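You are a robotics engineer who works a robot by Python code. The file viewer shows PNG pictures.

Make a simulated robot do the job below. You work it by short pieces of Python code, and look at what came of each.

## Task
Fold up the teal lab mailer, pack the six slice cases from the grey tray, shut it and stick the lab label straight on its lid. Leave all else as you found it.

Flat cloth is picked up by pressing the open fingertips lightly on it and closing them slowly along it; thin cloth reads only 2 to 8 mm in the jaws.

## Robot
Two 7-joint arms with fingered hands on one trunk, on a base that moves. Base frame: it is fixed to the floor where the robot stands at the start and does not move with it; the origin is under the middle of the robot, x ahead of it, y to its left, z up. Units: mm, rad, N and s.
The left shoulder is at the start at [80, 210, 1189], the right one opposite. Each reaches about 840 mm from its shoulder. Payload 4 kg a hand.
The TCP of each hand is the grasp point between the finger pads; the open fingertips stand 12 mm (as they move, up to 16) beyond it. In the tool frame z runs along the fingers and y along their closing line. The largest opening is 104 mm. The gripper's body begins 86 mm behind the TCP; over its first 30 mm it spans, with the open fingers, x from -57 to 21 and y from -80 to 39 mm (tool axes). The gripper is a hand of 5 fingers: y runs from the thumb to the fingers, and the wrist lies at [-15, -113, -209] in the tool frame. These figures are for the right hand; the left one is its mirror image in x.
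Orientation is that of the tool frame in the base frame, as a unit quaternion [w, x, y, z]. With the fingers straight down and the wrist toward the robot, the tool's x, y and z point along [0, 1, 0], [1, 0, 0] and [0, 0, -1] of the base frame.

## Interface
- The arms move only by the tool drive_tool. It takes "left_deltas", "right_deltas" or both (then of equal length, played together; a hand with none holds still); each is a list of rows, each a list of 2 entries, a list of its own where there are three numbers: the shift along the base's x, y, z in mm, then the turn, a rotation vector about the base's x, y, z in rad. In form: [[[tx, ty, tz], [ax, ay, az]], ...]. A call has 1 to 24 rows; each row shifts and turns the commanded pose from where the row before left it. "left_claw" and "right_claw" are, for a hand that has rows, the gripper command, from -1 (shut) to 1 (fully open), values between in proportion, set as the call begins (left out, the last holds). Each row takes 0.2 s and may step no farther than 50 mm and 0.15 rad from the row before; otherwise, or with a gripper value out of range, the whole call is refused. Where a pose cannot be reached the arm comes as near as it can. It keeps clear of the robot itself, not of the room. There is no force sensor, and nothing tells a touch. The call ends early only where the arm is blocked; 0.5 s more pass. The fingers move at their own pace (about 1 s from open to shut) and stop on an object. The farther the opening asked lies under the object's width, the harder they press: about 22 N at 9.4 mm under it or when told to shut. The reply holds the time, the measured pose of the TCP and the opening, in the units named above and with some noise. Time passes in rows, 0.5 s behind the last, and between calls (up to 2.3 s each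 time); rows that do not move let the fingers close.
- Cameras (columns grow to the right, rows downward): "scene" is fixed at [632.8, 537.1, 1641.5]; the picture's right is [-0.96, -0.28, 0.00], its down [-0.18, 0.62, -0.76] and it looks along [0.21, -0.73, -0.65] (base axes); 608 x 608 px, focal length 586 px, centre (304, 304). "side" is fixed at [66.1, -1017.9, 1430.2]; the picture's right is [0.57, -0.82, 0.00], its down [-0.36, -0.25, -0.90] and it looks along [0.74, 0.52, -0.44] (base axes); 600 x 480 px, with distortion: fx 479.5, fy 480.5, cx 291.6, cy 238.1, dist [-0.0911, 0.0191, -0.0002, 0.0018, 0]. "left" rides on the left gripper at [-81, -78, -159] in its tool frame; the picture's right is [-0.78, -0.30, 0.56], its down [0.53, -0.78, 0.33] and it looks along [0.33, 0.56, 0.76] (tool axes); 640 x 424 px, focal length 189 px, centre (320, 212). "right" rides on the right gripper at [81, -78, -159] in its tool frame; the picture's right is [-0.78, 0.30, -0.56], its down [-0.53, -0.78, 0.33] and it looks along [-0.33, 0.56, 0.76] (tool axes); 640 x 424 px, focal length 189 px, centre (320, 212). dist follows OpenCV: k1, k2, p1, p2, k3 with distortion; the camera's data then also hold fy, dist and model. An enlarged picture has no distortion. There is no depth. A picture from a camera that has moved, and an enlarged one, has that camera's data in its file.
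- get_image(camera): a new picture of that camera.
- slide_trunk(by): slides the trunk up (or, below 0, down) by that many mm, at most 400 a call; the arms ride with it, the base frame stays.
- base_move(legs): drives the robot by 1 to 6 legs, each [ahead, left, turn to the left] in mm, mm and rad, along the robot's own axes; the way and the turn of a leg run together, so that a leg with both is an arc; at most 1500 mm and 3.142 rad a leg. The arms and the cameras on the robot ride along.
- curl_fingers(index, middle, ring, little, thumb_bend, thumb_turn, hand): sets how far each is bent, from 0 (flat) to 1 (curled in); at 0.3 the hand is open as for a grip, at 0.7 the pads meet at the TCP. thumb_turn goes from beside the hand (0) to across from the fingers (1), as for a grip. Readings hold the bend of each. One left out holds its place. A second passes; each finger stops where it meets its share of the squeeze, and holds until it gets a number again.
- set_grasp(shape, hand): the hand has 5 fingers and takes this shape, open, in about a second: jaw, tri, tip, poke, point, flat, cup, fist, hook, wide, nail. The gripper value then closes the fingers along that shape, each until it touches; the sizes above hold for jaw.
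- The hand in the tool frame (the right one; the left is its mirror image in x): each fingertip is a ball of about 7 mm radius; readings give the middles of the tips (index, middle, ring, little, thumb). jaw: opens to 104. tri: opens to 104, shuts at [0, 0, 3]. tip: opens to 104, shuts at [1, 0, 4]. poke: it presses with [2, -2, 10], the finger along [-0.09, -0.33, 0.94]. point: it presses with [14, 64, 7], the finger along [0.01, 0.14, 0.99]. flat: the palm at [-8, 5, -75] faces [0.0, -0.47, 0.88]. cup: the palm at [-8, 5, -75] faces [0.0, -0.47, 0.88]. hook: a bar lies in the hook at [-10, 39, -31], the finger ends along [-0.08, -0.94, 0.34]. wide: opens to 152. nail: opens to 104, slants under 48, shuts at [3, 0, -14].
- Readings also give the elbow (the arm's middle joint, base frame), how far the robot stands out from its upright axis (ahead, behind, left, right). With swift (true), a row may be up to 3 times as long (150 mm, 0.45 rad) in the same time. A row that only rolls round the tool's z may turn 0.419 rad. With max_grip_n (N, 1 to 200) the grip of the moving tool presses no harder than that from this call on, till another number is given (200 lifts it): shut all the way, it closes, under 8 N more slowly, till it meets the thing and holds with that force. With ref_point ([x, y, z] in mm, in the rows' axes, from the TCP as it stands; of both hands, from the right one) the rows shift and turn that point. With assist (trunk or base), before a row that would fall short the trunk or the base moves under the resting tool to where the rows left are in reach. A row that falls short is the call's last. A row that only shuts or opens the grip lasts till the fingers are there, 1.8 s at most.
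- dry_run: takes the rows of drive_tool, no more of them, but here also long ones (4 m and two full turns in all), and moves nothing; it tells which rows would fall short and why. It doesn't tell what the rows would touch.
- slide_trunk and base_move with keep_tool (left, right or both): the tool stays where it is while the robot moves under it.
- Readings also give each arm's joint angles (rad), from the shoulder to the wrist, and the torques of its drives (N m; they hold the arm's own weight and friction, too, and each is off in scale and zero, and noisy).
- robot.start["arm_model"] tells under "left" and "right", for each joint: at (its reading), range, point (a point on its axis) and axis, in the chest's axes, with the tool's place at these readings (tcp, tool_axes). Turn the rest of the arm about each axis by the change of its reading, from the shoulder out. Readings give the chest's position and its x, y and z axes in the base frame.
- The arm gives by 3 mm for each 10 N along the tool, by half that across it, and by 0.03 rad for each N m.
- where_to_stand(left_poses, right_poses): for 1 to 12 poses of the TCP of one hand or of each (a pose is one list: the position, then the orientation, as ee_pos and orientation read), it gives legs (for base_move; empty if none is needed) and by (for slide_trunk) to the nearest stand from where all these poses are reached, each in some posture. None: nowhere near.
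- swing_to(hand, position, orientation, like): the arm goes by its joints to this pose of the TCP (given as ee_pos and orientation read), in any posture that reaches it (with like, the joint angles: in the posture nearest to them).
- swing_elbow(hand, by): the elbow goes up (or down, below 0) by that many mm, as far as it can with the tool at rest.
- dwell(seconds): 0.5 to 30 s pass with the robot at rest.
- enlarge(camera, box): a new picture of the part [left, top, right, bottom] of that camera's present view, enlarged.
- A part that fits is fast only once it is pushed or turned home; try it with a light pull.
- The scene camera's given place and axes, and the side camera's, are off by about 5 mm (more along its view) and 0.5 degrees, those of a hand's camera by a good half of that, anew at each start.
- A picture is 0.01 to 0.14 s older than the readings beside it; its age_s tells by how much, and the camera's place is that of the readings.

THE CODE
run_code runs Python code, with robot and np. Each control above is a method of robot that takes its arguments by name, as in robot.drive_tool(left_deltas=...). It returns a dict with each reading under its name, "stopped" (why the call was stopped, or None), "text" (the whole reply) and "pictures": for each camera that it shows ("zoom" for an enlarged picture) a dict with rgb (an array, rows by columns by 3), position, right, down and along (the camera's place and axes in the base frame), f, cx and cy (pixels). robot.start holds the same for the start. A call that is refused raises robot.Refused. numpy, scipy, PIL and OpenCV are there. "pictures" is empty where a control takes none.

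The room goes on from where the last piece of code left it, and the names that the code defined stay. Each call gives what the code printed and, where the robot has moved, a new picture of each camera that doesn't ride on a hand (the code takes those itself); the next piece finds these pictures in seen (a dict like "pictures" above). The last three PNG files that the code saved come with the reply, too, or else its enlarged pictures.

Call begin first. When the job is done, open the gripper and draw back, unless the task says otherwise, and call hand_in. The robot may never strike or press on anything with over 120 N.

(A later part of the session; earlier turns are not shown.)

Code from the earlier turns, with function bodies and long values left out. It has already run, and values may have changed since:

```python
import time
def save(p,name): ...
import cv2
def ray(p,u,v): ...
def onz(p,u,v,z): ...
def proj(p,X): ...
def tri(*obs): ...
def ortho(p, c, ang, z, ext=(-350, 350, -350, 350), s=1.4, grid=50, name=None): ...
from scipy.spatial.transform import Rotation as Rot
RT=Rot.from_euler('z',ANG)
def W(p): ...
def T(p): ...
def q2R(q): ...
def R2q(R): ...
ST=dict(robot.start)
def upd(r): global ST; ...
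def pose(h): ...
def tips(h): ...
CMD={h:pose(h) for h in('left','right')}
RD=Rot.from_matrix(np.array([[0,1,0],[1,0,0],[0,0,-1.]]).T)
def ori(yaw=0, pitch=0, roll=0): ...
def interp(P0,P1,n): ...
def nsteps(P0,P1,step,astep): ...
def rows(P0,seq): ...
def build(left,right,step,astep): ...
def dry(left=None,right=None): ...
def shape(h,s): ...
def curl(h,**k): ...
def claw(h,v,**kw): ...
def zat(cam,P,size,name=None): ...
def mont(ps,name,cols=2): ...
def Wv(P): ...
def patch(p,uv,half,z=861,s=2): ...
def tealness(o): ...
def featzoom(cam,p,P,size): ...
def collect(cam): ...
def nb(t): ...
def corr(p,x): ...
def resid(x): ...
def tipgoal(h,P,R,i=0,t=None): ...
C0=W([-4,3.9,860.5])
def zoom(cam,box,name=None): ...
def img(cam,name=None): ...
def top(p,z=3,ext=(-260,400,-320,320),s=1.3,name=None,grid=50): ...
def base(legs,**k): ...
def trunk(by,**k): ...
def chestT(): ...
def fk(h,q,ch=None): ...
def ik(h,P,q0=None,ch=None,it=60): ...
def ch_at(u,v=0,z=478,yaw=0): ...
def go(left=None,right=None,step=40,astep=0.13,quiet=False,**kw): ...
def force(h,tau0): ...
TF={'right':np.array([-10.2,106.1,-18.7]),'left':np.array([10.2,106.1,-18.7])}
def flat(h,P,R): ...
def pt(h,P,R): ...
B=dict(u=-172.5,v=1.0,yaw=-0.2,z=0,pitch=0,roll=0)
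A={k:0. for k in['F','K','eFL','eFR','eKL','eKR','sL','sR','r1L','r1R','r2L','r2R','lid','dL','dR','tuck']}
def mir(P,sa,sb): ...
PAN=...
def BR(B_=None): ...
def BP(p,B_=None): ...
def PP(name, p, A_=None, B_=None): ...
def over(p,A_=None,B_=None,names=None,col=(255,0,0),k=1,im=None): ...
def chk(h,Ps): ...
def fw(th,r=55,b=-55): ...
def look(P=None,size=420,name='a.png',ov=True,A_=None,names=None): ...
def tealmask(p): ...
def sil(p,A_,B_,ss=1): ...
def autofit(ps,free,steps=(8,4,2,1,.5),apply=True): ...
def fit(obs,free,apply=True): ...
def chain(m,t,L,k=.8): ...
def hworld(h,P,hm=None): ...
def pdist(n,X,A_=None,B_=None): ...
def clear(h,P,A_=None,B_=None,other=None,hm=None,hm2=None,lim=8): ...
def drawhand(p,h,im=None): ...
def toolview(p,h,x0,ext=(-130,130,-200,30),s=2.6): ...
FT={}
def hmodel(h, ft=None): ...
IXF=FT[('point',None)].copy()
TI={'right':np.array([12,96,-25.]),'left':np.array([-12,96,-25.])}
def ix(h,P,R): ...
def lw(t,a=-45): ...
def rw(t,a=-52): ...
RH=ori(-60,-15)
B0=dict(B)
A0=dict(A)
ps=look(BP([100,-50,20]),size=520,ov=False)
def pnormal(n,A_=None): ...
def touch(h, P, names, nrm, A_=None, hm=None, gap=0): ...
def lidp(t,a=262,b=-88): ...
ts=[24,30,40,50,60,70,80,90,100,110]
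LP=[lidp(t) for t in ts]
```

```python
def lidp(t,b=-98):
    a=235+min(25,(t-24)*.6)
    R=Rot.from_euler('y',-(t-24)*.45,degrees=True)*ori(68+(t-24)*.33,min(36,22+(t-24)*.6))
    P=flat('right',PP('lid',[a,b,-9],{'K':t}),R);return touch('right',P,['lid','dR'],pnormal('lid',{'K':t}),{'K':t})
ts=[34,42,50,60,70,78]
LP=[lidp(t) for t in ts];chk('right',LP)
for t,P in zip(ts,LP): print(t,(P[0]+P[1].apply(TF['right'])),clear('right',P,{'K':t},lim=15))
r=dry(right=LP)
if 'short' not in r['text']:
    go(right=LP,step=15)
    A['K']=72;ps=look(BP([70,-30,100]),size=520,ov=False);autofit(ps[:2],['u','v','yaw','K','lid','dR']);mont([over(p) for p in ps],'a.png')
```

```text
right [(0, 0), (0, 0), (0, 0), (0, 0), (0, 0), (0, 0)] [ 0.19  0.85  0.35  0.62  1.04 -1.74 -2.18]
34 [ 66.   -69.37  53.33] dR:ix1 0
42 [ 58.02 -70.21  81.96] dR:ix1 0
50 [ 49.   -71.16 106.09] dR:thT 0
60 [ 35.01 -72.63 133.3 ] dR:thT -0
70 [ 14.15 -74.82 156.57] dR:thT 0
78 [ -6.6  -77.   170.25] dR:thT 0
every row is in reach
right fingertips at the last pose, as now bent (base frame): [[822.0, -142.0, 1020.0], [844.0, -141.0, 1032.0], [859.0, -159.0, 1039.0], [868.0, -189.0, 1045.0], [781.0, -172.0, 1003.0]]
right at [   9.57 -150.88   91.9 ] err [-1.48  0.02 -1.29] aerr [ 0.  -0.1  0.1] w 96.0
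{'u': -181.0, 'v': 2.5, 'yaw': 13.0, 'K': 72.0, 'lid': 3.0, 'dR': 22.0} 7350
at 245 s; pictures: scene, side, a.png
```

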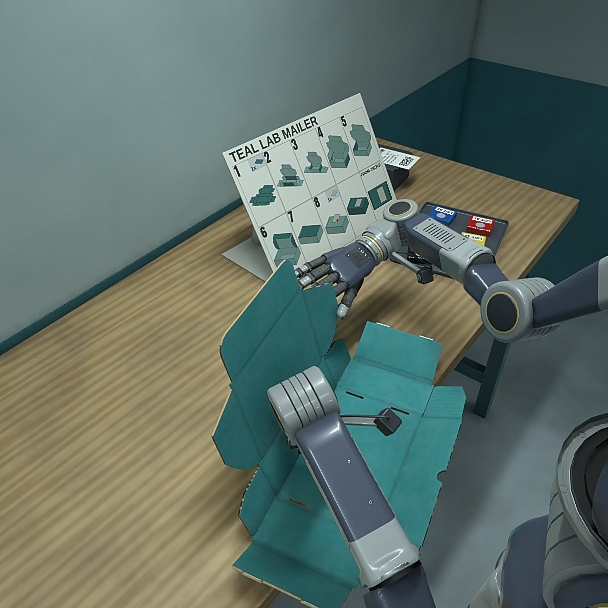

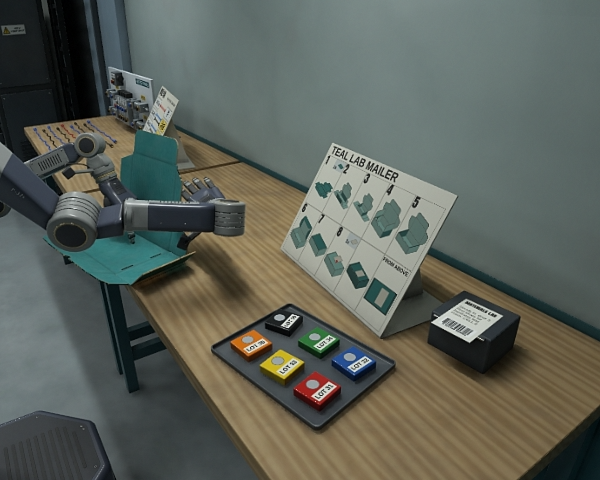

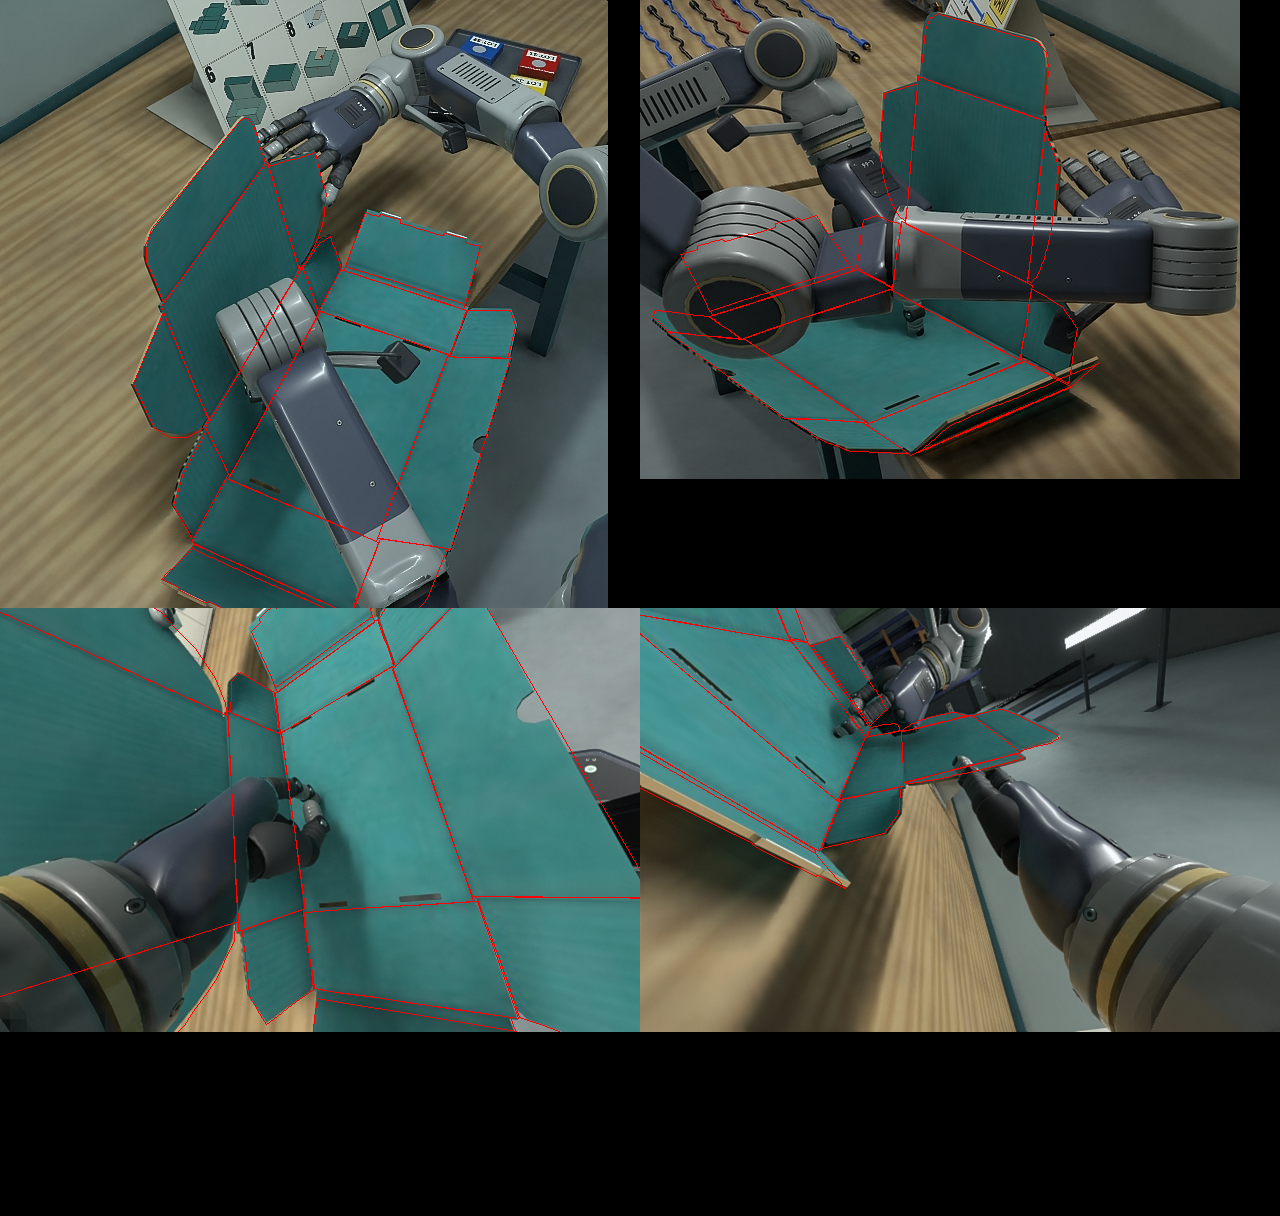

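```python
P=CMD['right'];d=P[1].apply([0,.84,.54])
go(right=[(P[0]-d*25,None),(P[0]-d*50+[15,0,-10],None),(P[0]-d*75+[15,0,-10],None),(P[0]-d*140+[-20,0,20],ori(70,22))],step=8)
A['K']=45;A['dR']=5;A['lid']=0
ps=look(BP([90,-30,80]),size=560,ov=False);autofit(ps,['u','v','yaw','K','lid','dR']);mont([over(p) for p in ps],'a.png')
```

```text
right at [ -16.39 -290.34  103.  ] err [-1.44 -0.23  1.25] aerr [0.1 0.2 0.1] w 96.0
{'u': -184.0, 'v': -6.5, 'yaw': 9.9, 'K': 29.0, 'lid': 2.0, 'dR': 15.5} 10463
at 251 s; pictures: scene, side, a.png
```

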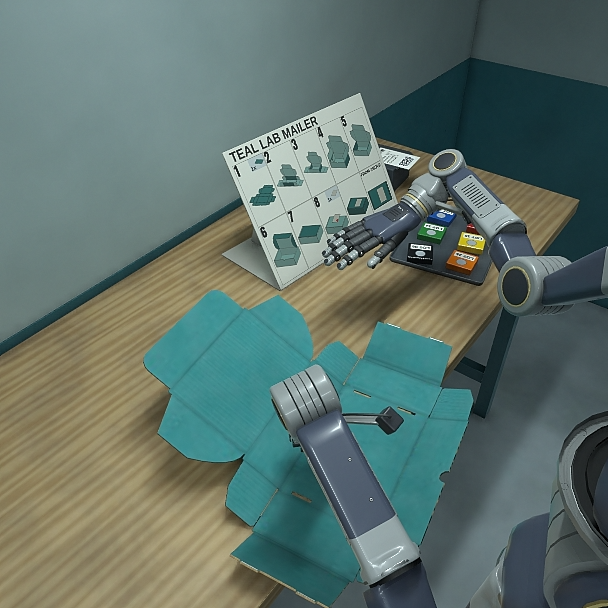

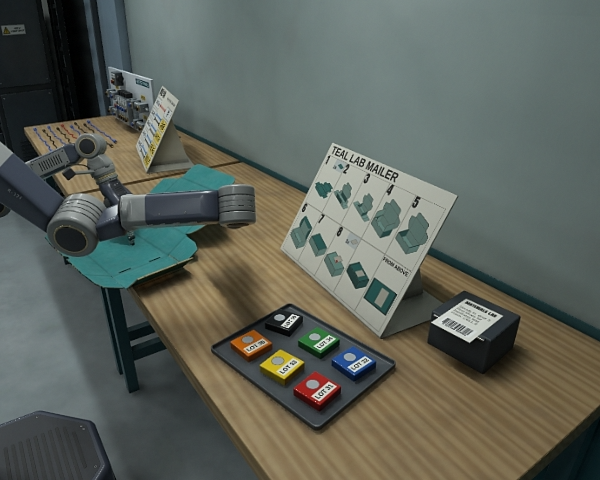

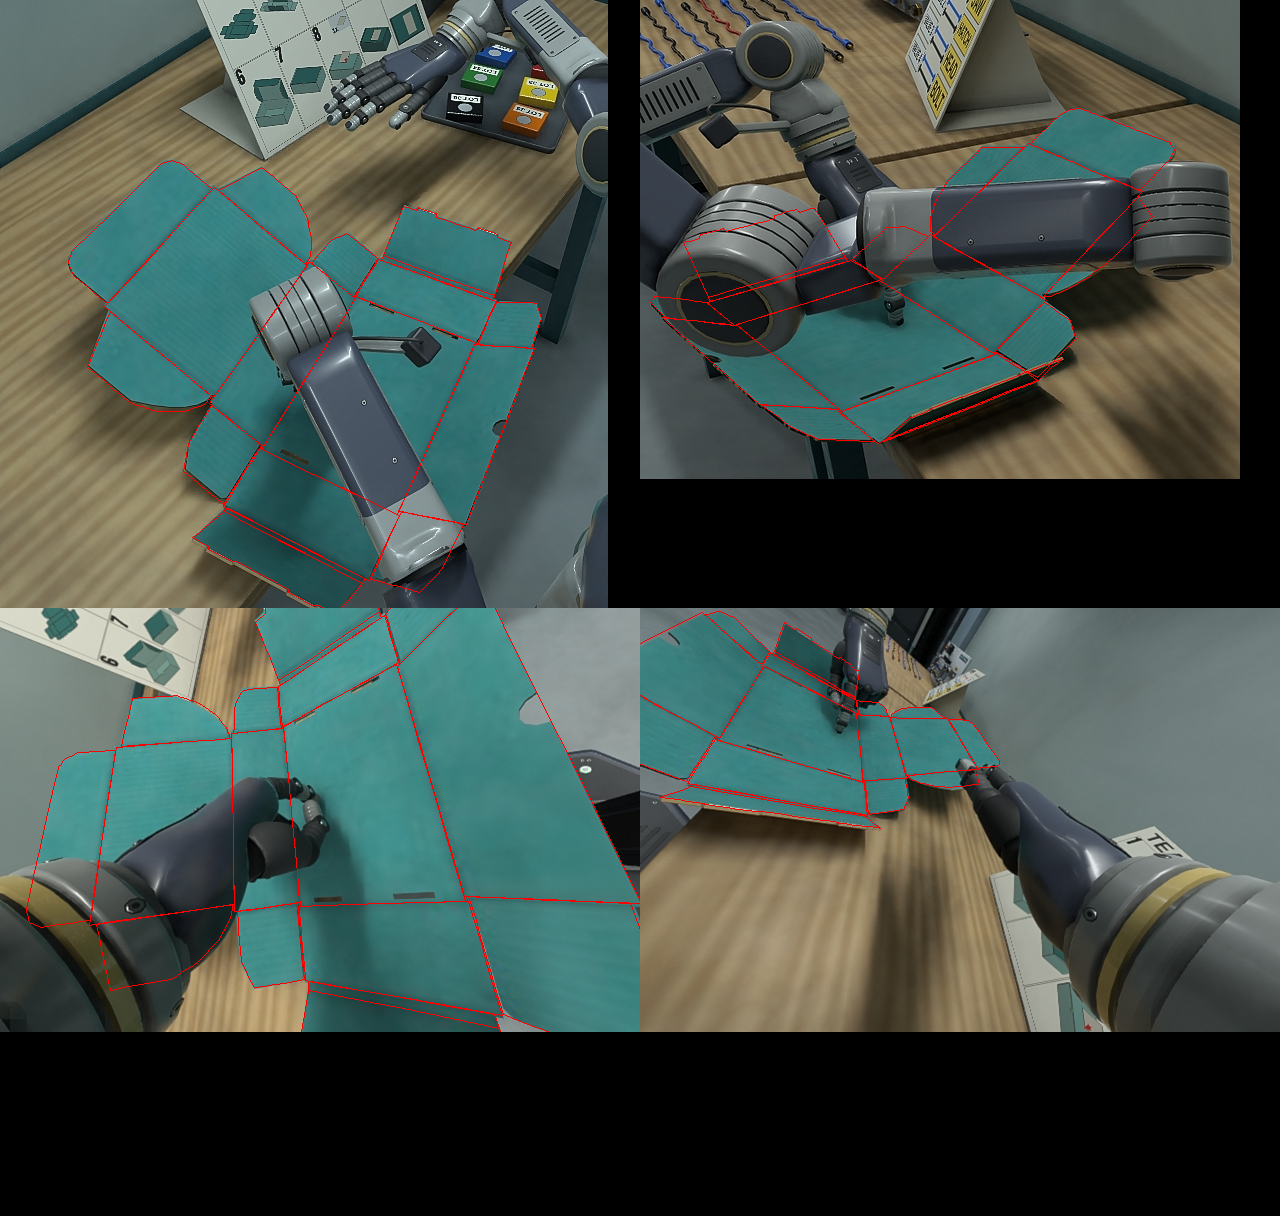

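```python
shape('right','point')
R=ori(0,-15)
go(left=[(CMD['left'][0]+[0,0,110],None)],right=[([-120,-300,150],ori(30,0))])
base([[-70,0,0]]);trunk(60)
SL=BP([-95,220,16]);SR=BP([-95,-220,16])
go(left=[pt('left',SL+[0,0,110],R),pt('left',SL,R)],right=[pt('right',SR+[0,0,110],R),pt('right',SR,R)])
print(clear('left',CMD['left']),'|',clear('right',CMD['right']))
go(left=[pt('left',[SR[0]+8,218,16],R),pt('left',[-190,220,16],R)],right=[pt('right',[SR[0]+8,-222,16],R),pt('right',[-190,-220,16],R)],step=8)
B.update(u=-110,v=0,yaw=0)
ps=look(BP([50,0,50]),size=600,ov=False);autofit(ps,['u','v','yaw','K','F']);mont([over(p) for p in ps],'a.png')
```

```text
left at [-166.94   70.48  127.9 ] err [0.85 3.44 0.34] aerr [-0.   0.1  0. ] w 96.2
right at [-118.85 -301.06  149.6 ] err [ 1.15 -1.06 -0.4 ] aerr [-0.  -0.   0.2] w 96.0
robot [-666.95   -0.35] 0.021543694397784044
chest z 1338.3
left at [-375.12  209.95   34.  ] err [2.02 2.01 1.44] aerr [0.2 0.2 0. ] w 96.2
right at [-298.96 -253.74   32.7 ] err [ 2.72 -0.2   0.14] aerr [0.1 0.1 0.2] w 96.0
 | 
left at [-254.41  233.67   32.2 ] err [-2.59 -0.33 -0.36] aerr [0.3 0.  0. ] w 96.2
right at [-252.7  -233.31   31.3 ] err [-0.88  0.69 -1.26] aerr [0.  0.  0.2] w 96.0
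{'u': -111.5, 'v': 7.5, 'yaw': 0.1, 'K': 30.5, 'F': 24.0} 13580
at 264 s; pictures: scene, side, a.png
```

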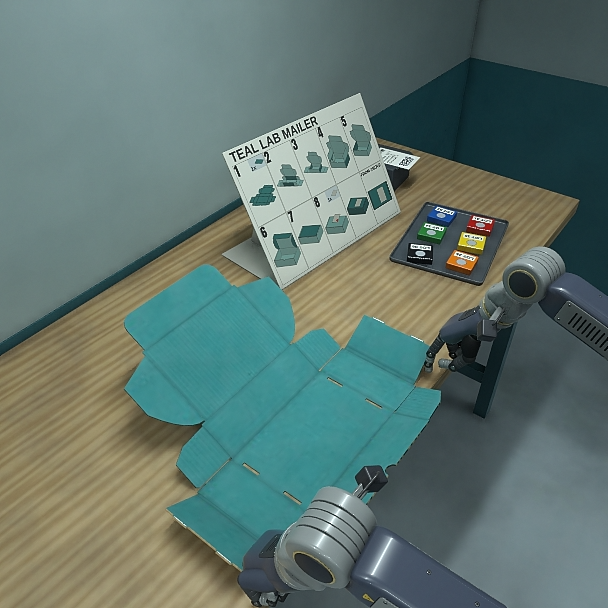

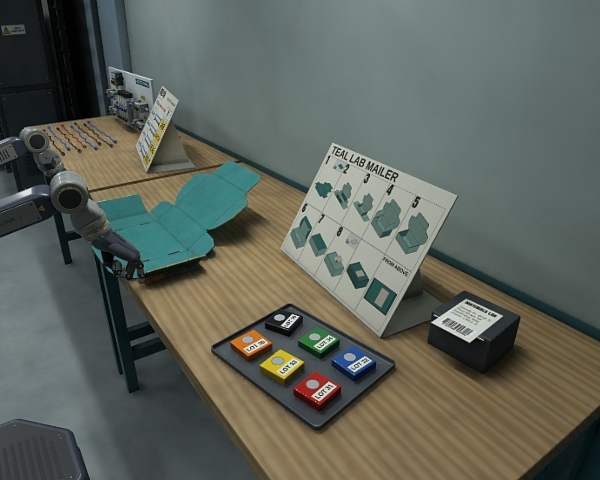

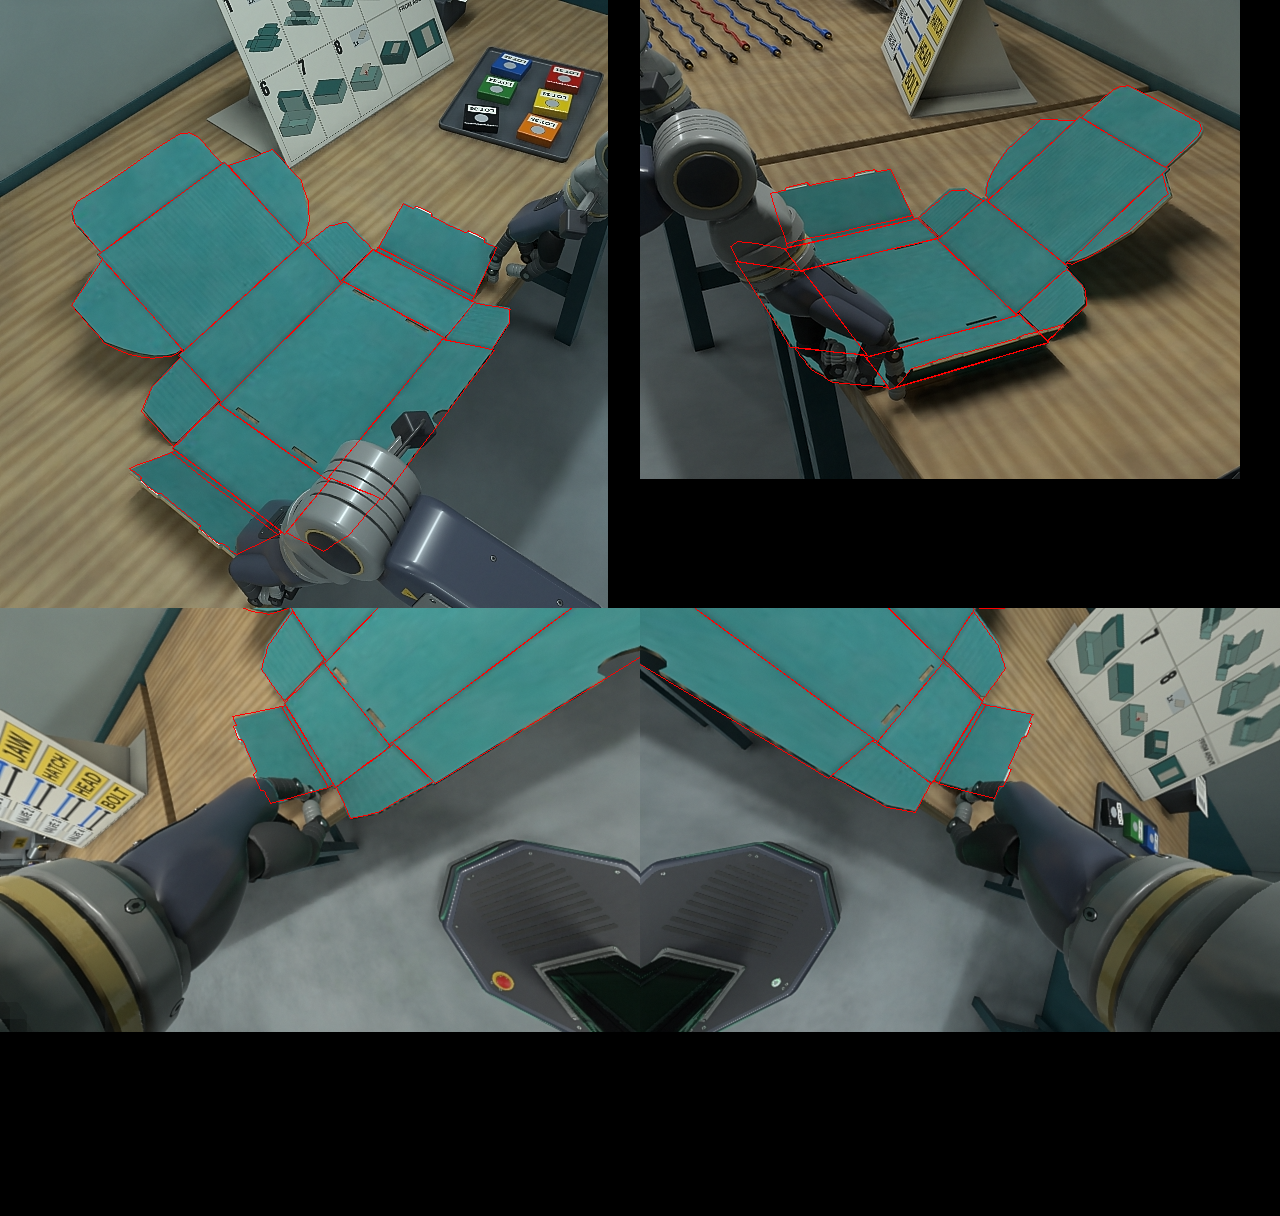

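```python
go(left=[(CMD['left'][0]+[-15,0,0],None),(CMD['left'][0]+[-15,0,120],None)],right=[(CMD['right'][0]+[-15,0,0],None),(CMD['right'][0]+[-60,0,100],None)])
shape('left','jaw');curl('right',index=0)
RH=ori(-90+B['yaw'],0)
go(left=[(BP([-15,30,130]),RH),(BP([-15,30,22]),RH)]);tau0=np.array(ST['left_joint torques'])
go(left=(BP([-15,30,1]),RH),step=6);print(force('left',tau0),tips('left'))
def fw(t,r=55,b=-25): return ix('right',PP('F',[-76-r,b,-8.5],{'F':t}),ori(20,np.interp(t,[20,60,120,170],[38,25,0,-25])))
for t in(15,30,60,90,120): print(t,clear('right',fw(t),{'F':max(t,24)}),'|',clear('left',pose('left'),{'F':t},other=fw(t)))
P=fw(10);go(right=[(P[0]+[-70,-60,100],P[1]),(P[0]+[-60,-25,0],P[1]),P],step=30)
go(right=[fw(t) for t in range(20,121,10)],step=12)
A['F']=120;ps=look(BP([-20,0,40]),size=420,ov=False);autofit(ps,['u','v','yaw','F'],steps=(2,1));mont([over(p) for p in ps],'a.png')
go(right=[fw(t) for t in range(110,49,-10)],step=12);go(right=(CMD['right'][0]+[-40,-60,30],None))
A['F']=85;ps=look(BP([-20,0,40]),size=420,ov=False,name='b.png');autofit(ps,['u','v','yaw','F']);mont([over(p) for p in ps],'b.png')
```

```text
left at [-266.37  234.44  151.8 ] err [ 0.44  0.44 -0.76] aerr [0.3 0.  0. ] w 0.0
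right at [-311.84 -234.69  132.  ] err [-0.02 -0.69 -0.56] aerr [ 0.1 -0.1  0.2] w 96.0
left at [-125.15   35.53   24.3 ] err [ 1.42 -1.94  2.3 ] aerr [ 0.  -0.1  0.1] w 95.7
left at [-124.31   35.85   11.7 ] err [ 2.26 -1.62 10.7 ] aerr [-1.5 -0.6  0. ] w 95.2
[-2.47  0.91 18.23] [[-129.76  -21.81   10.66]
 [-114.25  -23.99   10.19]
 [ -95.58  -23.38   13.08]
 [ -80.79  -20.44   31.98]
 [-125.62   95.21    9.42]]
15 F:ixT 7 | base:thT -1, TABLE:thT 2
30 F:ixT -2 | base:thT -1, TABLE:thT 2
60 F:ixT -2 | base:thT -1, TABLE:thT 2
90 F:ixT -1 | base:thT -1, TABLE:thT 2
120 F:ixT -1, HAND:ixT-ix1 19 | base:thT -1, TABLE:thT 2, HAND:ix1-ixT 20
right at [-293.75  -49.84  -75.9 ] err [ 1.85 -0.17  0.22] aerr [-0.1 -0.2 -0.2] w 52.2
right at [-253.18  -60.4    30.4 ] err [0.24 1.33 2.02] aerr [ 0.1 -0.7  0.7] w 48.8
{'u': -108.5, 'v': 6.5, 'yaw': 0.9, 'F': 120} 12814
right at [-290.71  -56.38  -28.8 ] err [-0.5   0.07  0.49] aerr [0.1 0.1 0.4] w 50.5
right at [-330.71 -116.82   -1.6 ] err [-0.5  -0.38 -2.31] aerr [-0.2 -0.1  0. ] w 50.5
{'u': -107.5, 'v': 7.0, 'yaw': 0.8, 'F': 96.0} 24023
at 288 s; pictures: scene, side, a.png, b.png
```

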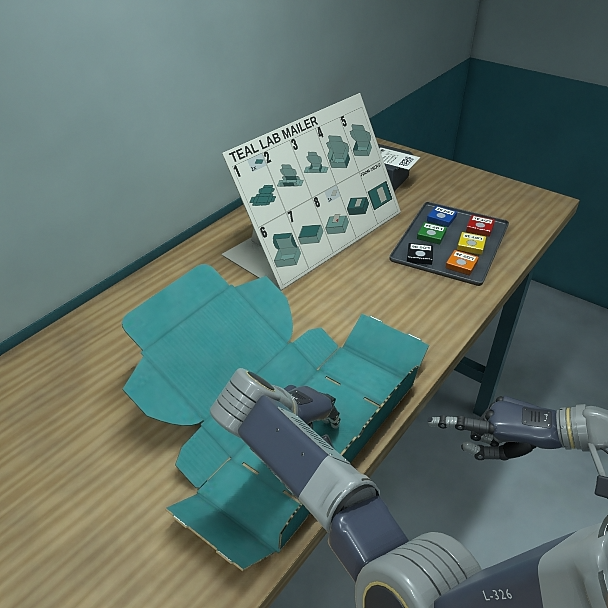

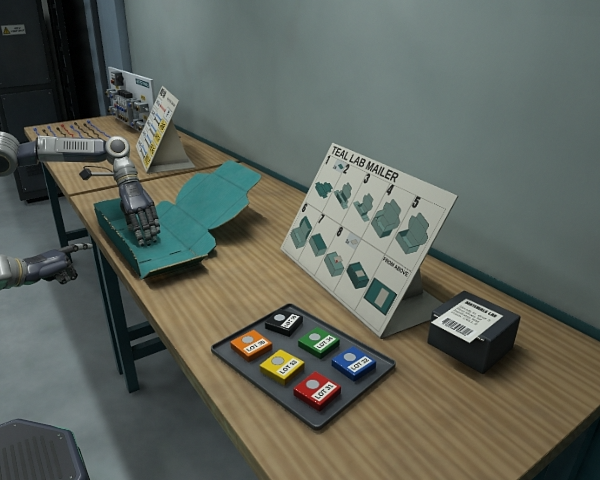

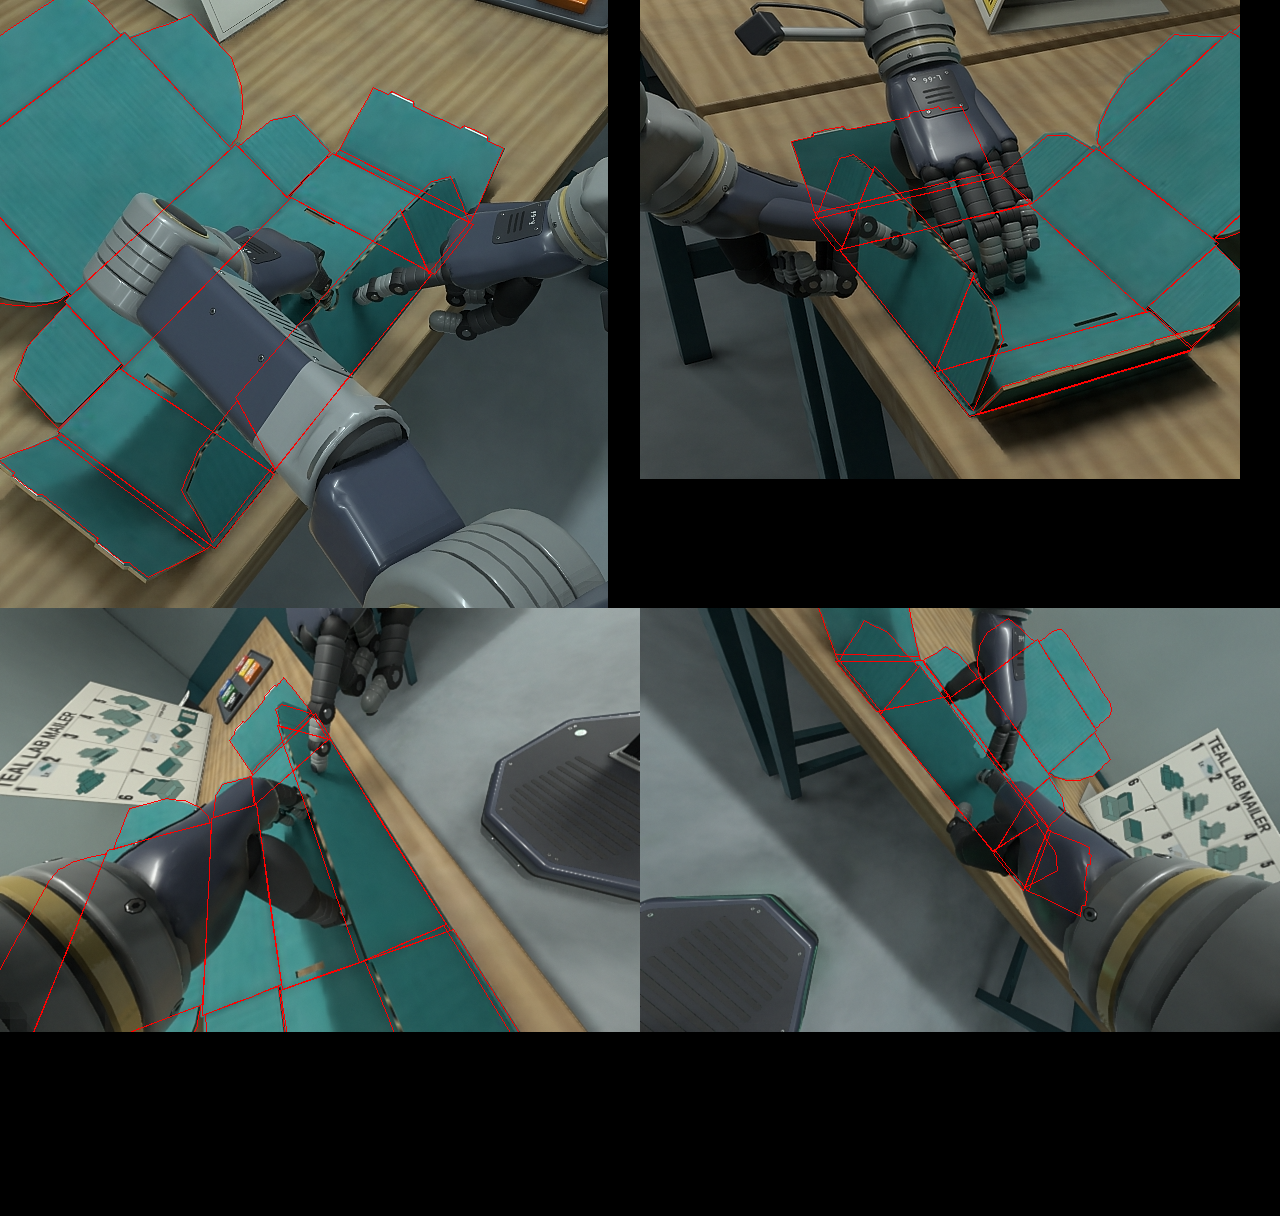

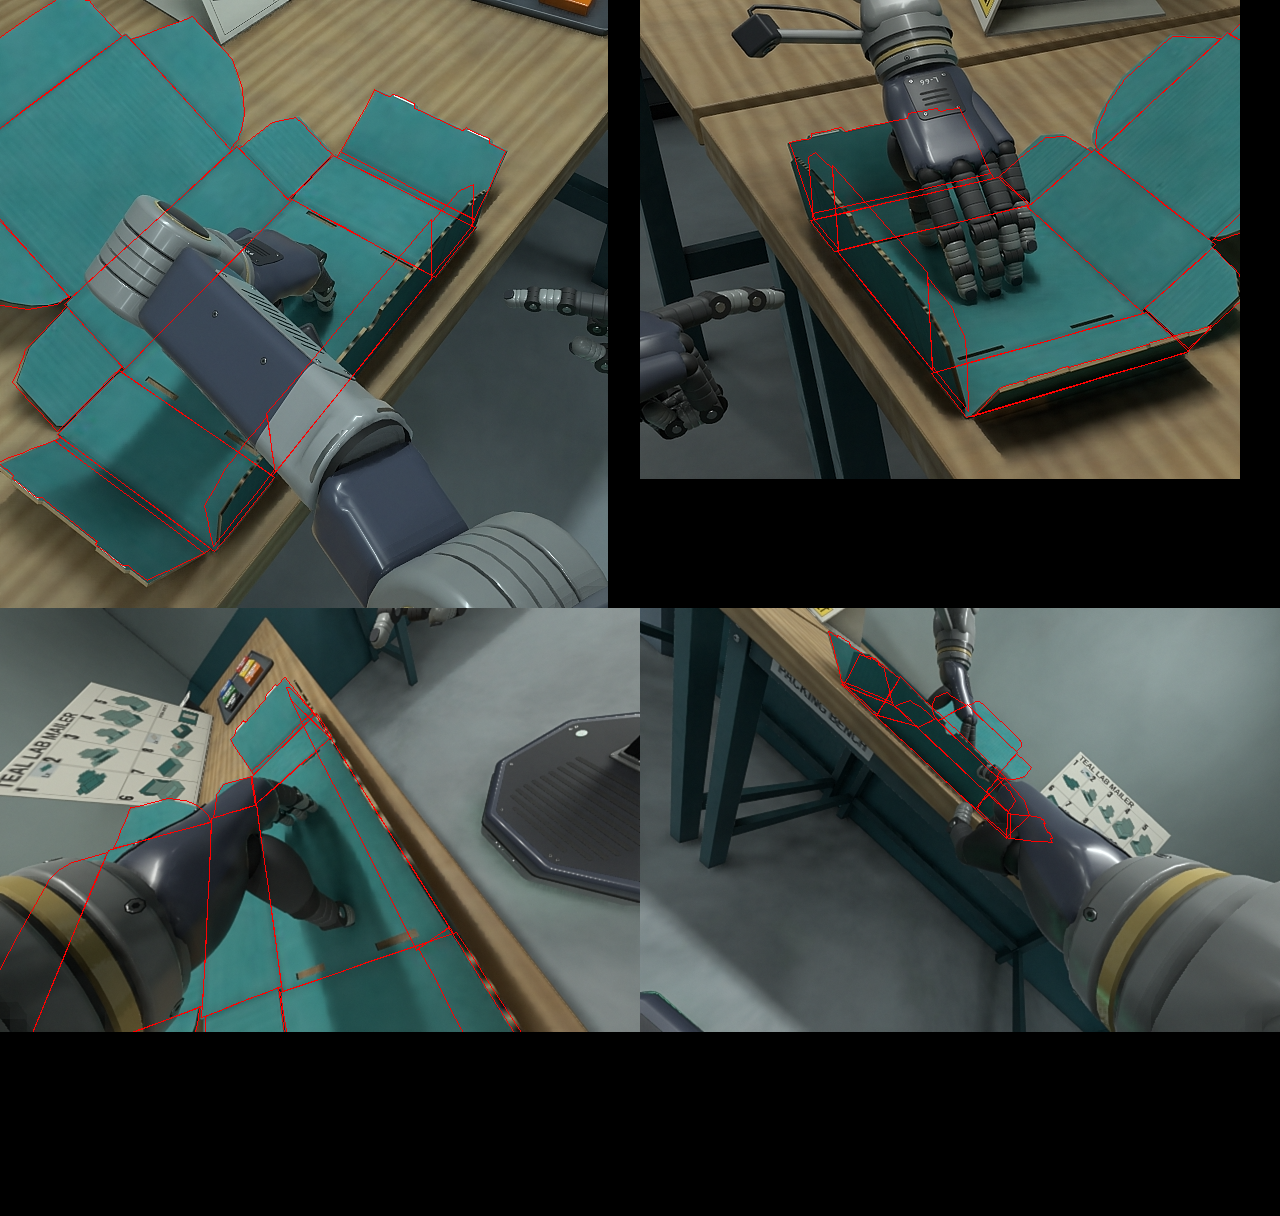

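```python
def freeedges(n):
    poly=np.array(PAN[n][3],float);out=[]
    hinges=[(PAN[m][1],PAN[m][2]) for m in PAN if (m==n or PAN[m][0]==n) and PAN[m][0]]
    for i in range(len(poly)):
        a,b=poly[i],poly[(i+1)%len(poly)]
        if any(abs((a-o)@d)<.6 and abs((b-o)@d)<.6 for o,d in[(np.array(o),np.array(d)) for o,d in hinges]): continue
        k=max(1,int(np.linalg.norm(b-a)/5));out+=[a+(b-a)*(j+.5)/k for j in range(k)]
    return np.c_[np.array(out).reshape(-1,2),np.zeros(len(out))]
FED={n:freeedges(n) for n in PAN}
def visible(p,X,A_,B_,skip):
    o=T(p['position']);vis=np.ones(len(X),bool)
    for n in PAN:
        if n==skip: continue
        poly=np.array(PAN[n][3],float);q,ea,eb=PP(n,[[0,0,0],[1,0,0],[0,1,0]],A_,B_);ea=ea-q;eb=eb-q;nn=np.cross(ea,eb)
        den=(X-o)@nn;t=((q-o)@nn)/np.where(abs(den)<1e-9,1e-9,den);Y=o+(X-o)*t[:,None]-q;ab=np.c_[Y@ea,Y@eb]
        a=poly;b=np.roll(poly,-1,0);e=b-a;y=ab[:,1:2]
        cr=((a[:,1]>y)!=(b[:,1]>y))&(ab[:,0:1]<a[:,0]+(y-a[:,1])*e[:,0]/np.where(e[:,1]==0,1e-9,e[:,1]))
        vis&=~((cr.sum(1)%2==1)&(t>0)&((1-t)*np.linalg.norm(X-o,axis=1)>5))
    return vis
def edgemap(p):
    o=p['rgb'].astype(np.float32);t=((o[...,1]+o[...,2])/2-o[...,0])/(o.sum(-1)/3+12)
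    t=cv2.GaussianBlur(t.clip(0,.6),(0,0),.8);g=np.hypot(cv2.Sobel(t,cv2.CV_32F,1,0),cv2.Sobel(t,cv2.CV_32F,0,1))
    return cv2.GaussianBlur(g.clip(0,.6),(0,0),1.5)
def kids(n): return [n]+[k for m in PAN if PAN[m][0]==n for k in kids(m)]
def escore(ps,ems,names,A_,B_):
    s=0
    for p,em in zip(ps,ems):
        for n in names:
            if not len(FED[n]): continue
            X=PP(n,FED[n],A_,B_);Xw=Wv(X);ok=visible(p,X,A_,B_,n)&((Xw-p['position'])@p['along']>20)
            uv=proj(p,Xw);ok&=(uv[:,0]>1)&(uv[:,1]>1)&(uv[:,0]<em.shape[1]-1)&(uv[:,1]<em.shape[0]-1)
            s+=(em[uv[ok,1].astype(int),uv[ok,0].astype(int)]-.08).sum()
    return s
def scan(ps,key,lo,hi,st=1,names=None):
    ems=[edgemap(p) for p in ps];vals=np.arange(lo,hi+.01,st);names=names or kids(key)
    sc=np.array([escore(ps,ems,names,{key:v},None) for v in vals]);A[key]=float(vals[sc.argmax()]);print(key,A[key],'score %.1f (median %.1f)'%(sc.max(),np.median(sc)))
def efit(ps,free,steps=(2,1,.5)):
    ems=[edgemap(p) for p in ps];best=escore(ps,ems,list(PAN),A,B)
    for st in steps:
        for it in range(8):
            imp=False
            for k in free:
                D=B if k in B else A;d=st*(.3 if k in('yaw','pitch','roll') else 1)
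                for sg in(1,-1):
                    while True:
                        D[k]+=sg*d;c_=escore(ps,ems,list(PAN),A,B)
                        if c_>best+.01: best=c_;imp=True
                        else: D[k]-=sg*d;break
            if not imp: break
    print({k:round((B if k in B else A)[k],1) for k in free},round(best))
t0=time.time();scan(ps,'F',60,110);efit(ps,['u','v','yaw','F','K','lid']);print(time.time()-t0);mont([over(p) for p in ps],'b.png')
```

```text
F 85.0 score 116.7 (median 44.6)
{'u': -108.0, 'v': 7.5, 'yaw': 0.8, 'F': 85.5, 'K': 30.5, 'lid': 2.0} 378
53.101651668548584
at 288 s; pictures: b.png
```

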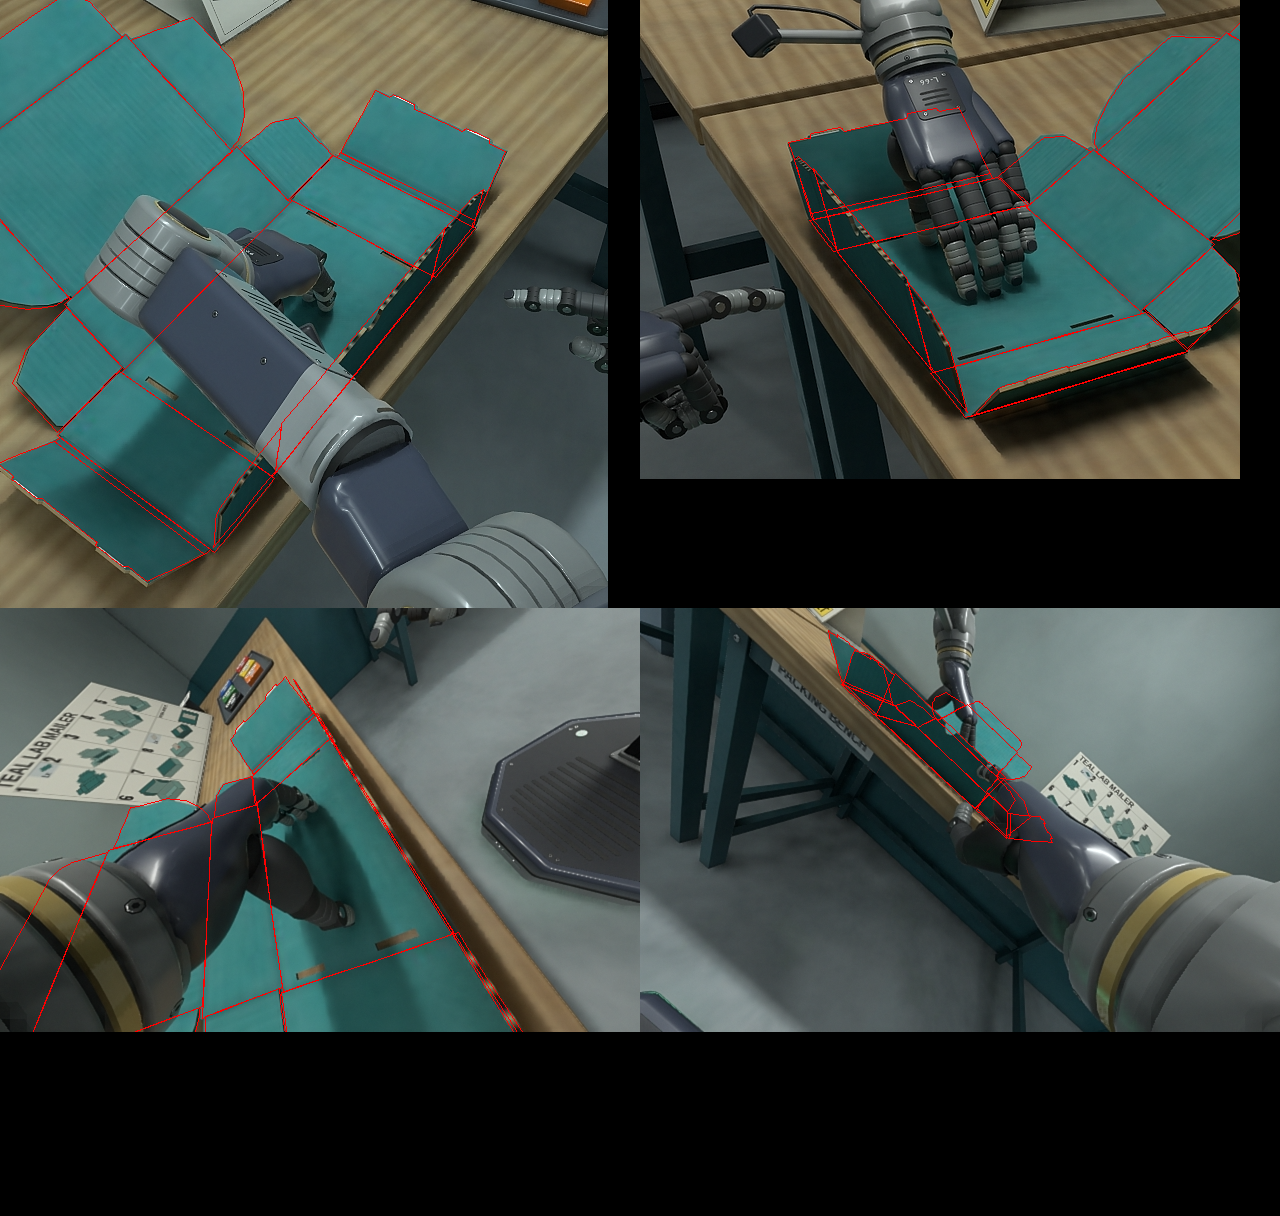

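```python
def frames(A_=None,B_=None):
    A_={**A,**(A_ or {})};B_=B_ or B;Fm={'base':(BR(B_).as_matrix(),np.array([B_['u'],B_['v'],B_['z']],float))}
    def f(n):
        if n not in Fm:
            par,o,d,_=PAN[n];Rp,tp=f(par);o=np.array([*o,1.5]);R=cv2.Rodrigues(np.array([d[1],-d[0],0.])*np.radians(A_[n]))[0]
            Fm[n]=(Rp@R,tp+Rp@(o-R@o))
        return Fm[n]
    for n in PAN: f(n)
    return Fm
_fc={}
def PP(name,p,A_=None,B_=None):
    key=(tuple({**A,**(A_ or {})}.values()),tuple((B_ or B).values()))
    if key not in _fc:
        if len(_fc)>500: _fc.clear()
        _fc[key]=frames(A_,B_)
    R,t=_fc[key][name];return (np.array(p,float)+[0,0,1.5])@R.T+t
RTm=RT.as_matrix()
def Wv(P): return C0+np.array(P,float).reshape(-1,3)@RTm.T
hmJ=hmodel('left',FT[('jaw',1)])
for yaw in(-90,-75):
  for a,b in((-35,120),(-42,125),(-30,140)):
    P=(BP([a,b,12]),ori(yaw,0));print(yaw,a,b,clear('left',P,{'K':127,'lid':5,'F':88},hm=hmJ,other=([0,-600,300],RD),lim=5))
hmP=hmodel('left',FT[('point',None)]);hmI=hmodel('left',IXF)
for yaw,pit in((-90,0),(-75,0),(-75,-10)):
  for a,b in((-35,60),(-35,90),(-25,90)):
    P=ix('left',BP([a,b,10]),ori(yaw,pit));print('ix',yaw,pit,a,b,clear('left',P,{'K':127,'lid':5,'F':88},hm=hmI,other=([0,-600,300],RD),lim=5))
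```

```text
-90 -35 120 base:miT -2, lid:palm -14, sL:thT 1, r1L:thT 5, dL:palm -20, TABLE:miT 1
-90 -42 125 base:miT -2, lid:li1 -10, sL:thT 1, r1L:thT 2, r2L:thT 4, dL:palm -20, TABLE:miT 1
-90 -30 140 base:miT -2, lid:li1 -4, r1L:thT -1, r2L:thT -6, dL:palm -19, TABLE:miT 1
-75 -35 120 base:miT -2, lid:ri1 -10, sL:thT 1, dL:palm -22, TABLE:miT 1
-75 -42 125 base:miT -2, lid:ri1 -5, sL:thT 1, r1L:thT 3, dL:palm -19, TABLE:miT 1
-75 -30 140 base:miT -2, K:li2 2, lid:mi1 -0, eKL:li2 4, sL:thT 4, r1L:thT -2, r2L:thT -5, dL:palm -15, TABLE:miT 1
ix -90 0 -35 60 base:ixT -0, eKL:li1 5, sL:thT 2, dL:palm -10, TABLE:ixT 3
ix -90 0 -35 90 base:ixT -0, sL:thT 2, r2L:th1 4, dL:palm 3, TABLE:ixT 3
ix -90 0 -25 90 base:ixT -0, eKL:li1 -1, sL:thT 2, r2L:th1 4, dL:palm 3, TABLE:ixT 3
ix -75 0 -35 60 base:ixT -0, eFL:th1 3, sL:thT 2, dL:palm 1, TABLE:ixT 3
ix -75 0 -35 90 base:ixT -0, sL:thT 2, TABLE:ixT 3
ix -75 0 -25 90 base:ixT -0, sL:thT 2, TABLE:ixT 3
ix -75 -10 -35 60 base:ixT -0, eFL:th1 5, dL:palm -16, TABLE:ixT 3
ix -75 -10 -35 90 base:ixT -0, dL:palm -0, TABLE:ixT 3
ix -75 -10 -25 90 base:ixT -0, dL:palm -6, TABLE:ixT 3
at 288 s; pictures: none, as the robot has not moved
```

```python
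hmR=hmodel('right',IXF)
def lidp(t,a=250,b=-72):
    R=ori(np.interp(t,[25,60,90,130],[68,80,92,100]),np.interp(t,[25,60,90,130],[40,36,25,5]))
    P=ix('right',PP('lid',[a,b,-9],{'K':t}),R);return touch('right',P,['lid','dR'],pnormal('lid',{'K':t}),{'K':t},hm=hmR)
HL=ix('left',BP([-30,82,10]),ori(-75,1))
ts=[24,35,50,65,80,95,110,125]
LP=[lidp(t) for t in ts]
for ch in(ch_at(-540,0,400),ch_at(-510,0,380),ch_at(-510,-40,380,10)):
    q=None;o=[]
    for P in LP: q,e,a=ik('right',P,q,ch);o.append((round(e),round(a)))
    print(ch[0],o,np.round(ik('left',HL,None,ch)[1:]),q)
for t,P in zip(ts,LP):
    X,r_,N=hworld('right',P,hmR);m=X[:,1]<-225
    print(t,(P[0]+P[1].apply(TI['right'])),clear('right',P,{'K':t},hm=hmR,hm2=hmI,other=HL,lim=12),'| card',(165+X[m,2]*.45-X[m,0]-r_[m]).min().round(),'|',clear('left',HL,{'K':t+3},hm=hmI,hm2=hmR,other=P,lim=1.5))
```

```text
[-540.    0.  400.] [(170, 27), (162, 27), (161, 29), (160, 31), (145, 30), (64, 18), (49, 15), (40, 13)] [0. 0.] [-1.85 -1.13  1.51  1.74 -1.24  1.15  1.77]
[-510.    0.  380.] [(145, 24), (141, 25), (146, 27), (142, 28), (125, 27), (48, 15), (37, 12), (29, 10)] [0. 0.] [-1.85 -1.13  1.56  1.8  -1.25  1.25  1.85]
[-510.  -40.  380.] [(98, 18), (90, 17), (84, 17), (71, 16), (26, 8), (16, 5), (8, 3), (4, 1)] [0. 0.] [-1.85 -1.13  1.61  1.8  -1.3   1.32  2.02]
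24 [134.77 -61.33  58.29] lid:ix2 0, r2R:cam -8, dR:ix1 0, TABLE:th1 -8 | card 52.0 | base:ixT -0, sL:thT 1
35 [121.45 -61.5   88.14] lid:ix2 0, dR:ix1 0 | card 70.0 | base:ixT -0, sL:thT 1
50 [ 92.99 -61.88 125.32] lid:ix2 0, dR:ix1 0 | card 102.0 | base:ixT -0, sL:thT 1
65 [ 53.93 -62.39 154.4 ] lid:ix2 -0, dR:ix2 0 | card 142.0 | base:ixT -0, sL:thT 1
80 [  6.61 -63.01 171.87] lid:ix2 0, dR:ix2 0 | card 186.0 | base:ixT -0, sL:thT 1
95 [-41.33 -63.63 175.5 ] lid:ixT 0, dR:thT 1 | card 230.0 | base:ixT -0, sL:thT 1
110 [-86.01 -64.22 166.91] lid:ixT 0, dR:thT 2 | card 277.0 | base:ixT -0, sL:thT 1
125 [-126.95  -64.75  147.06] lid:ixT 0, dR:thT 7 | card 312.0 | base:ixT -0, sL:thT 1
at 288 s; pictures: none, as the robot has not moved
```

```python
def lidp(t,a=255,b=-72):
    R=ori(np.interp(t,[25,60,90,130],[70,80,92,100]),np.interp(t,[25,45,60,90,130],[27,36,34,22,5]))
    P=ix('right',PP('lid',[a,b,-9],{'K':t}),R);return touch('right',P,['lid','dR'],pnormal('lid',{'K':t}),{'K':t},hm=hmR)
ts=[27,35,50,65,80,95,110,125]
LP=[lidp(t) for t in ts]
for ch in(ch_at(-540,0,400),ch_at(-510,0,380),ch_at(-520,-40,380,10)):
    q=[0.12,0.4,0.49,1.06,1.4,-1.64,-2.39];o=[]
    for P in LP: q,e,a=ik('right',P,q,ch);o.append((round(e),round(a)))
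    print(ch[0],o,np.round(ik('left',HL,None,ch)[1:]),q)
for t,P in zip(ts,LP):
    X,r_,N=hworld('right',P,hmR);m=X[:,1]<-225
    print(t,(P[0]+P[1].apply(TI['right'])),clear('right',P,{'K':t},hm=hmR,hm2=hmI,other=HL,lim=12),'| card',(165+X[m,2]*.45-X[m,0]-r_[m]).min().round())
P=LP[0]
for s in(40,80,120): print(s,clear('right',(P[0]+[-s*.2,-s,0],P[1]),hm=hmR,lim=20))
```

```text
[-540.    0.  400.] [(7, 2), (5, 2), (0, 0), (0, 0), (0, 0), (0, 0), (0, 0), (0, 0)] [0. 0.] [ 0.55  0.65 -0.52  1.49  1.2  -1.99 -1.29]
[-510.    0.  380.] [(0, 0), (0, 0), (0, 0), (0, 0), (0, 0), (0, 0), (0, 0), (0, 0)] [0. 0.] [ 0.69  0.66 -0.67  1.63  1.32 -1.98 -1.18]
[-520.  -40.  380.] [(0, 0), (0, 0), (0, 0), (0, 0), (0, 0), (0, 0), (0, 0), (0, 0)] [0. 0.] [ 0.85  0.58 -0.67  1.75  1.29 -1.99 -1.11]
27 [139.75 -61.26  62.44] lid:ix1 1, dR:palm 0 | card 57.0
35 [127.64 -61.42  88.23] lid:ix1 1, dR:ix1 0 | card 69.0
50 [ 96.45 -61.83 128.96] lid:ix2 0, dR:ix1 0 | card 101.0
65 [ 56.31 -62.36 158.82] lid:ix2 -0, dR:ix2 0 | card 144.0
80 [  7.5  -62.99 176.8 ] lid:ix2 0, dR:ix2 0 | card 191.0
95 [-41.94 -63.64 180.46] lid:ixT -0, dR:thT 1 | card 236.0
110 [-87.89 -64.24 171.55] lid:ixT 0, dR:thT 3 | card 284.0
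125 [-129.96  -64.79  151.05] lid:ixT -0, dR:thT 7 | card 317.0
40 dR:ix1 17, TABLE:th2 16
80 TABLE:th2 16
120 TABLE:th2 16
at 288 s; pictures: none, as the robot has not moved
```

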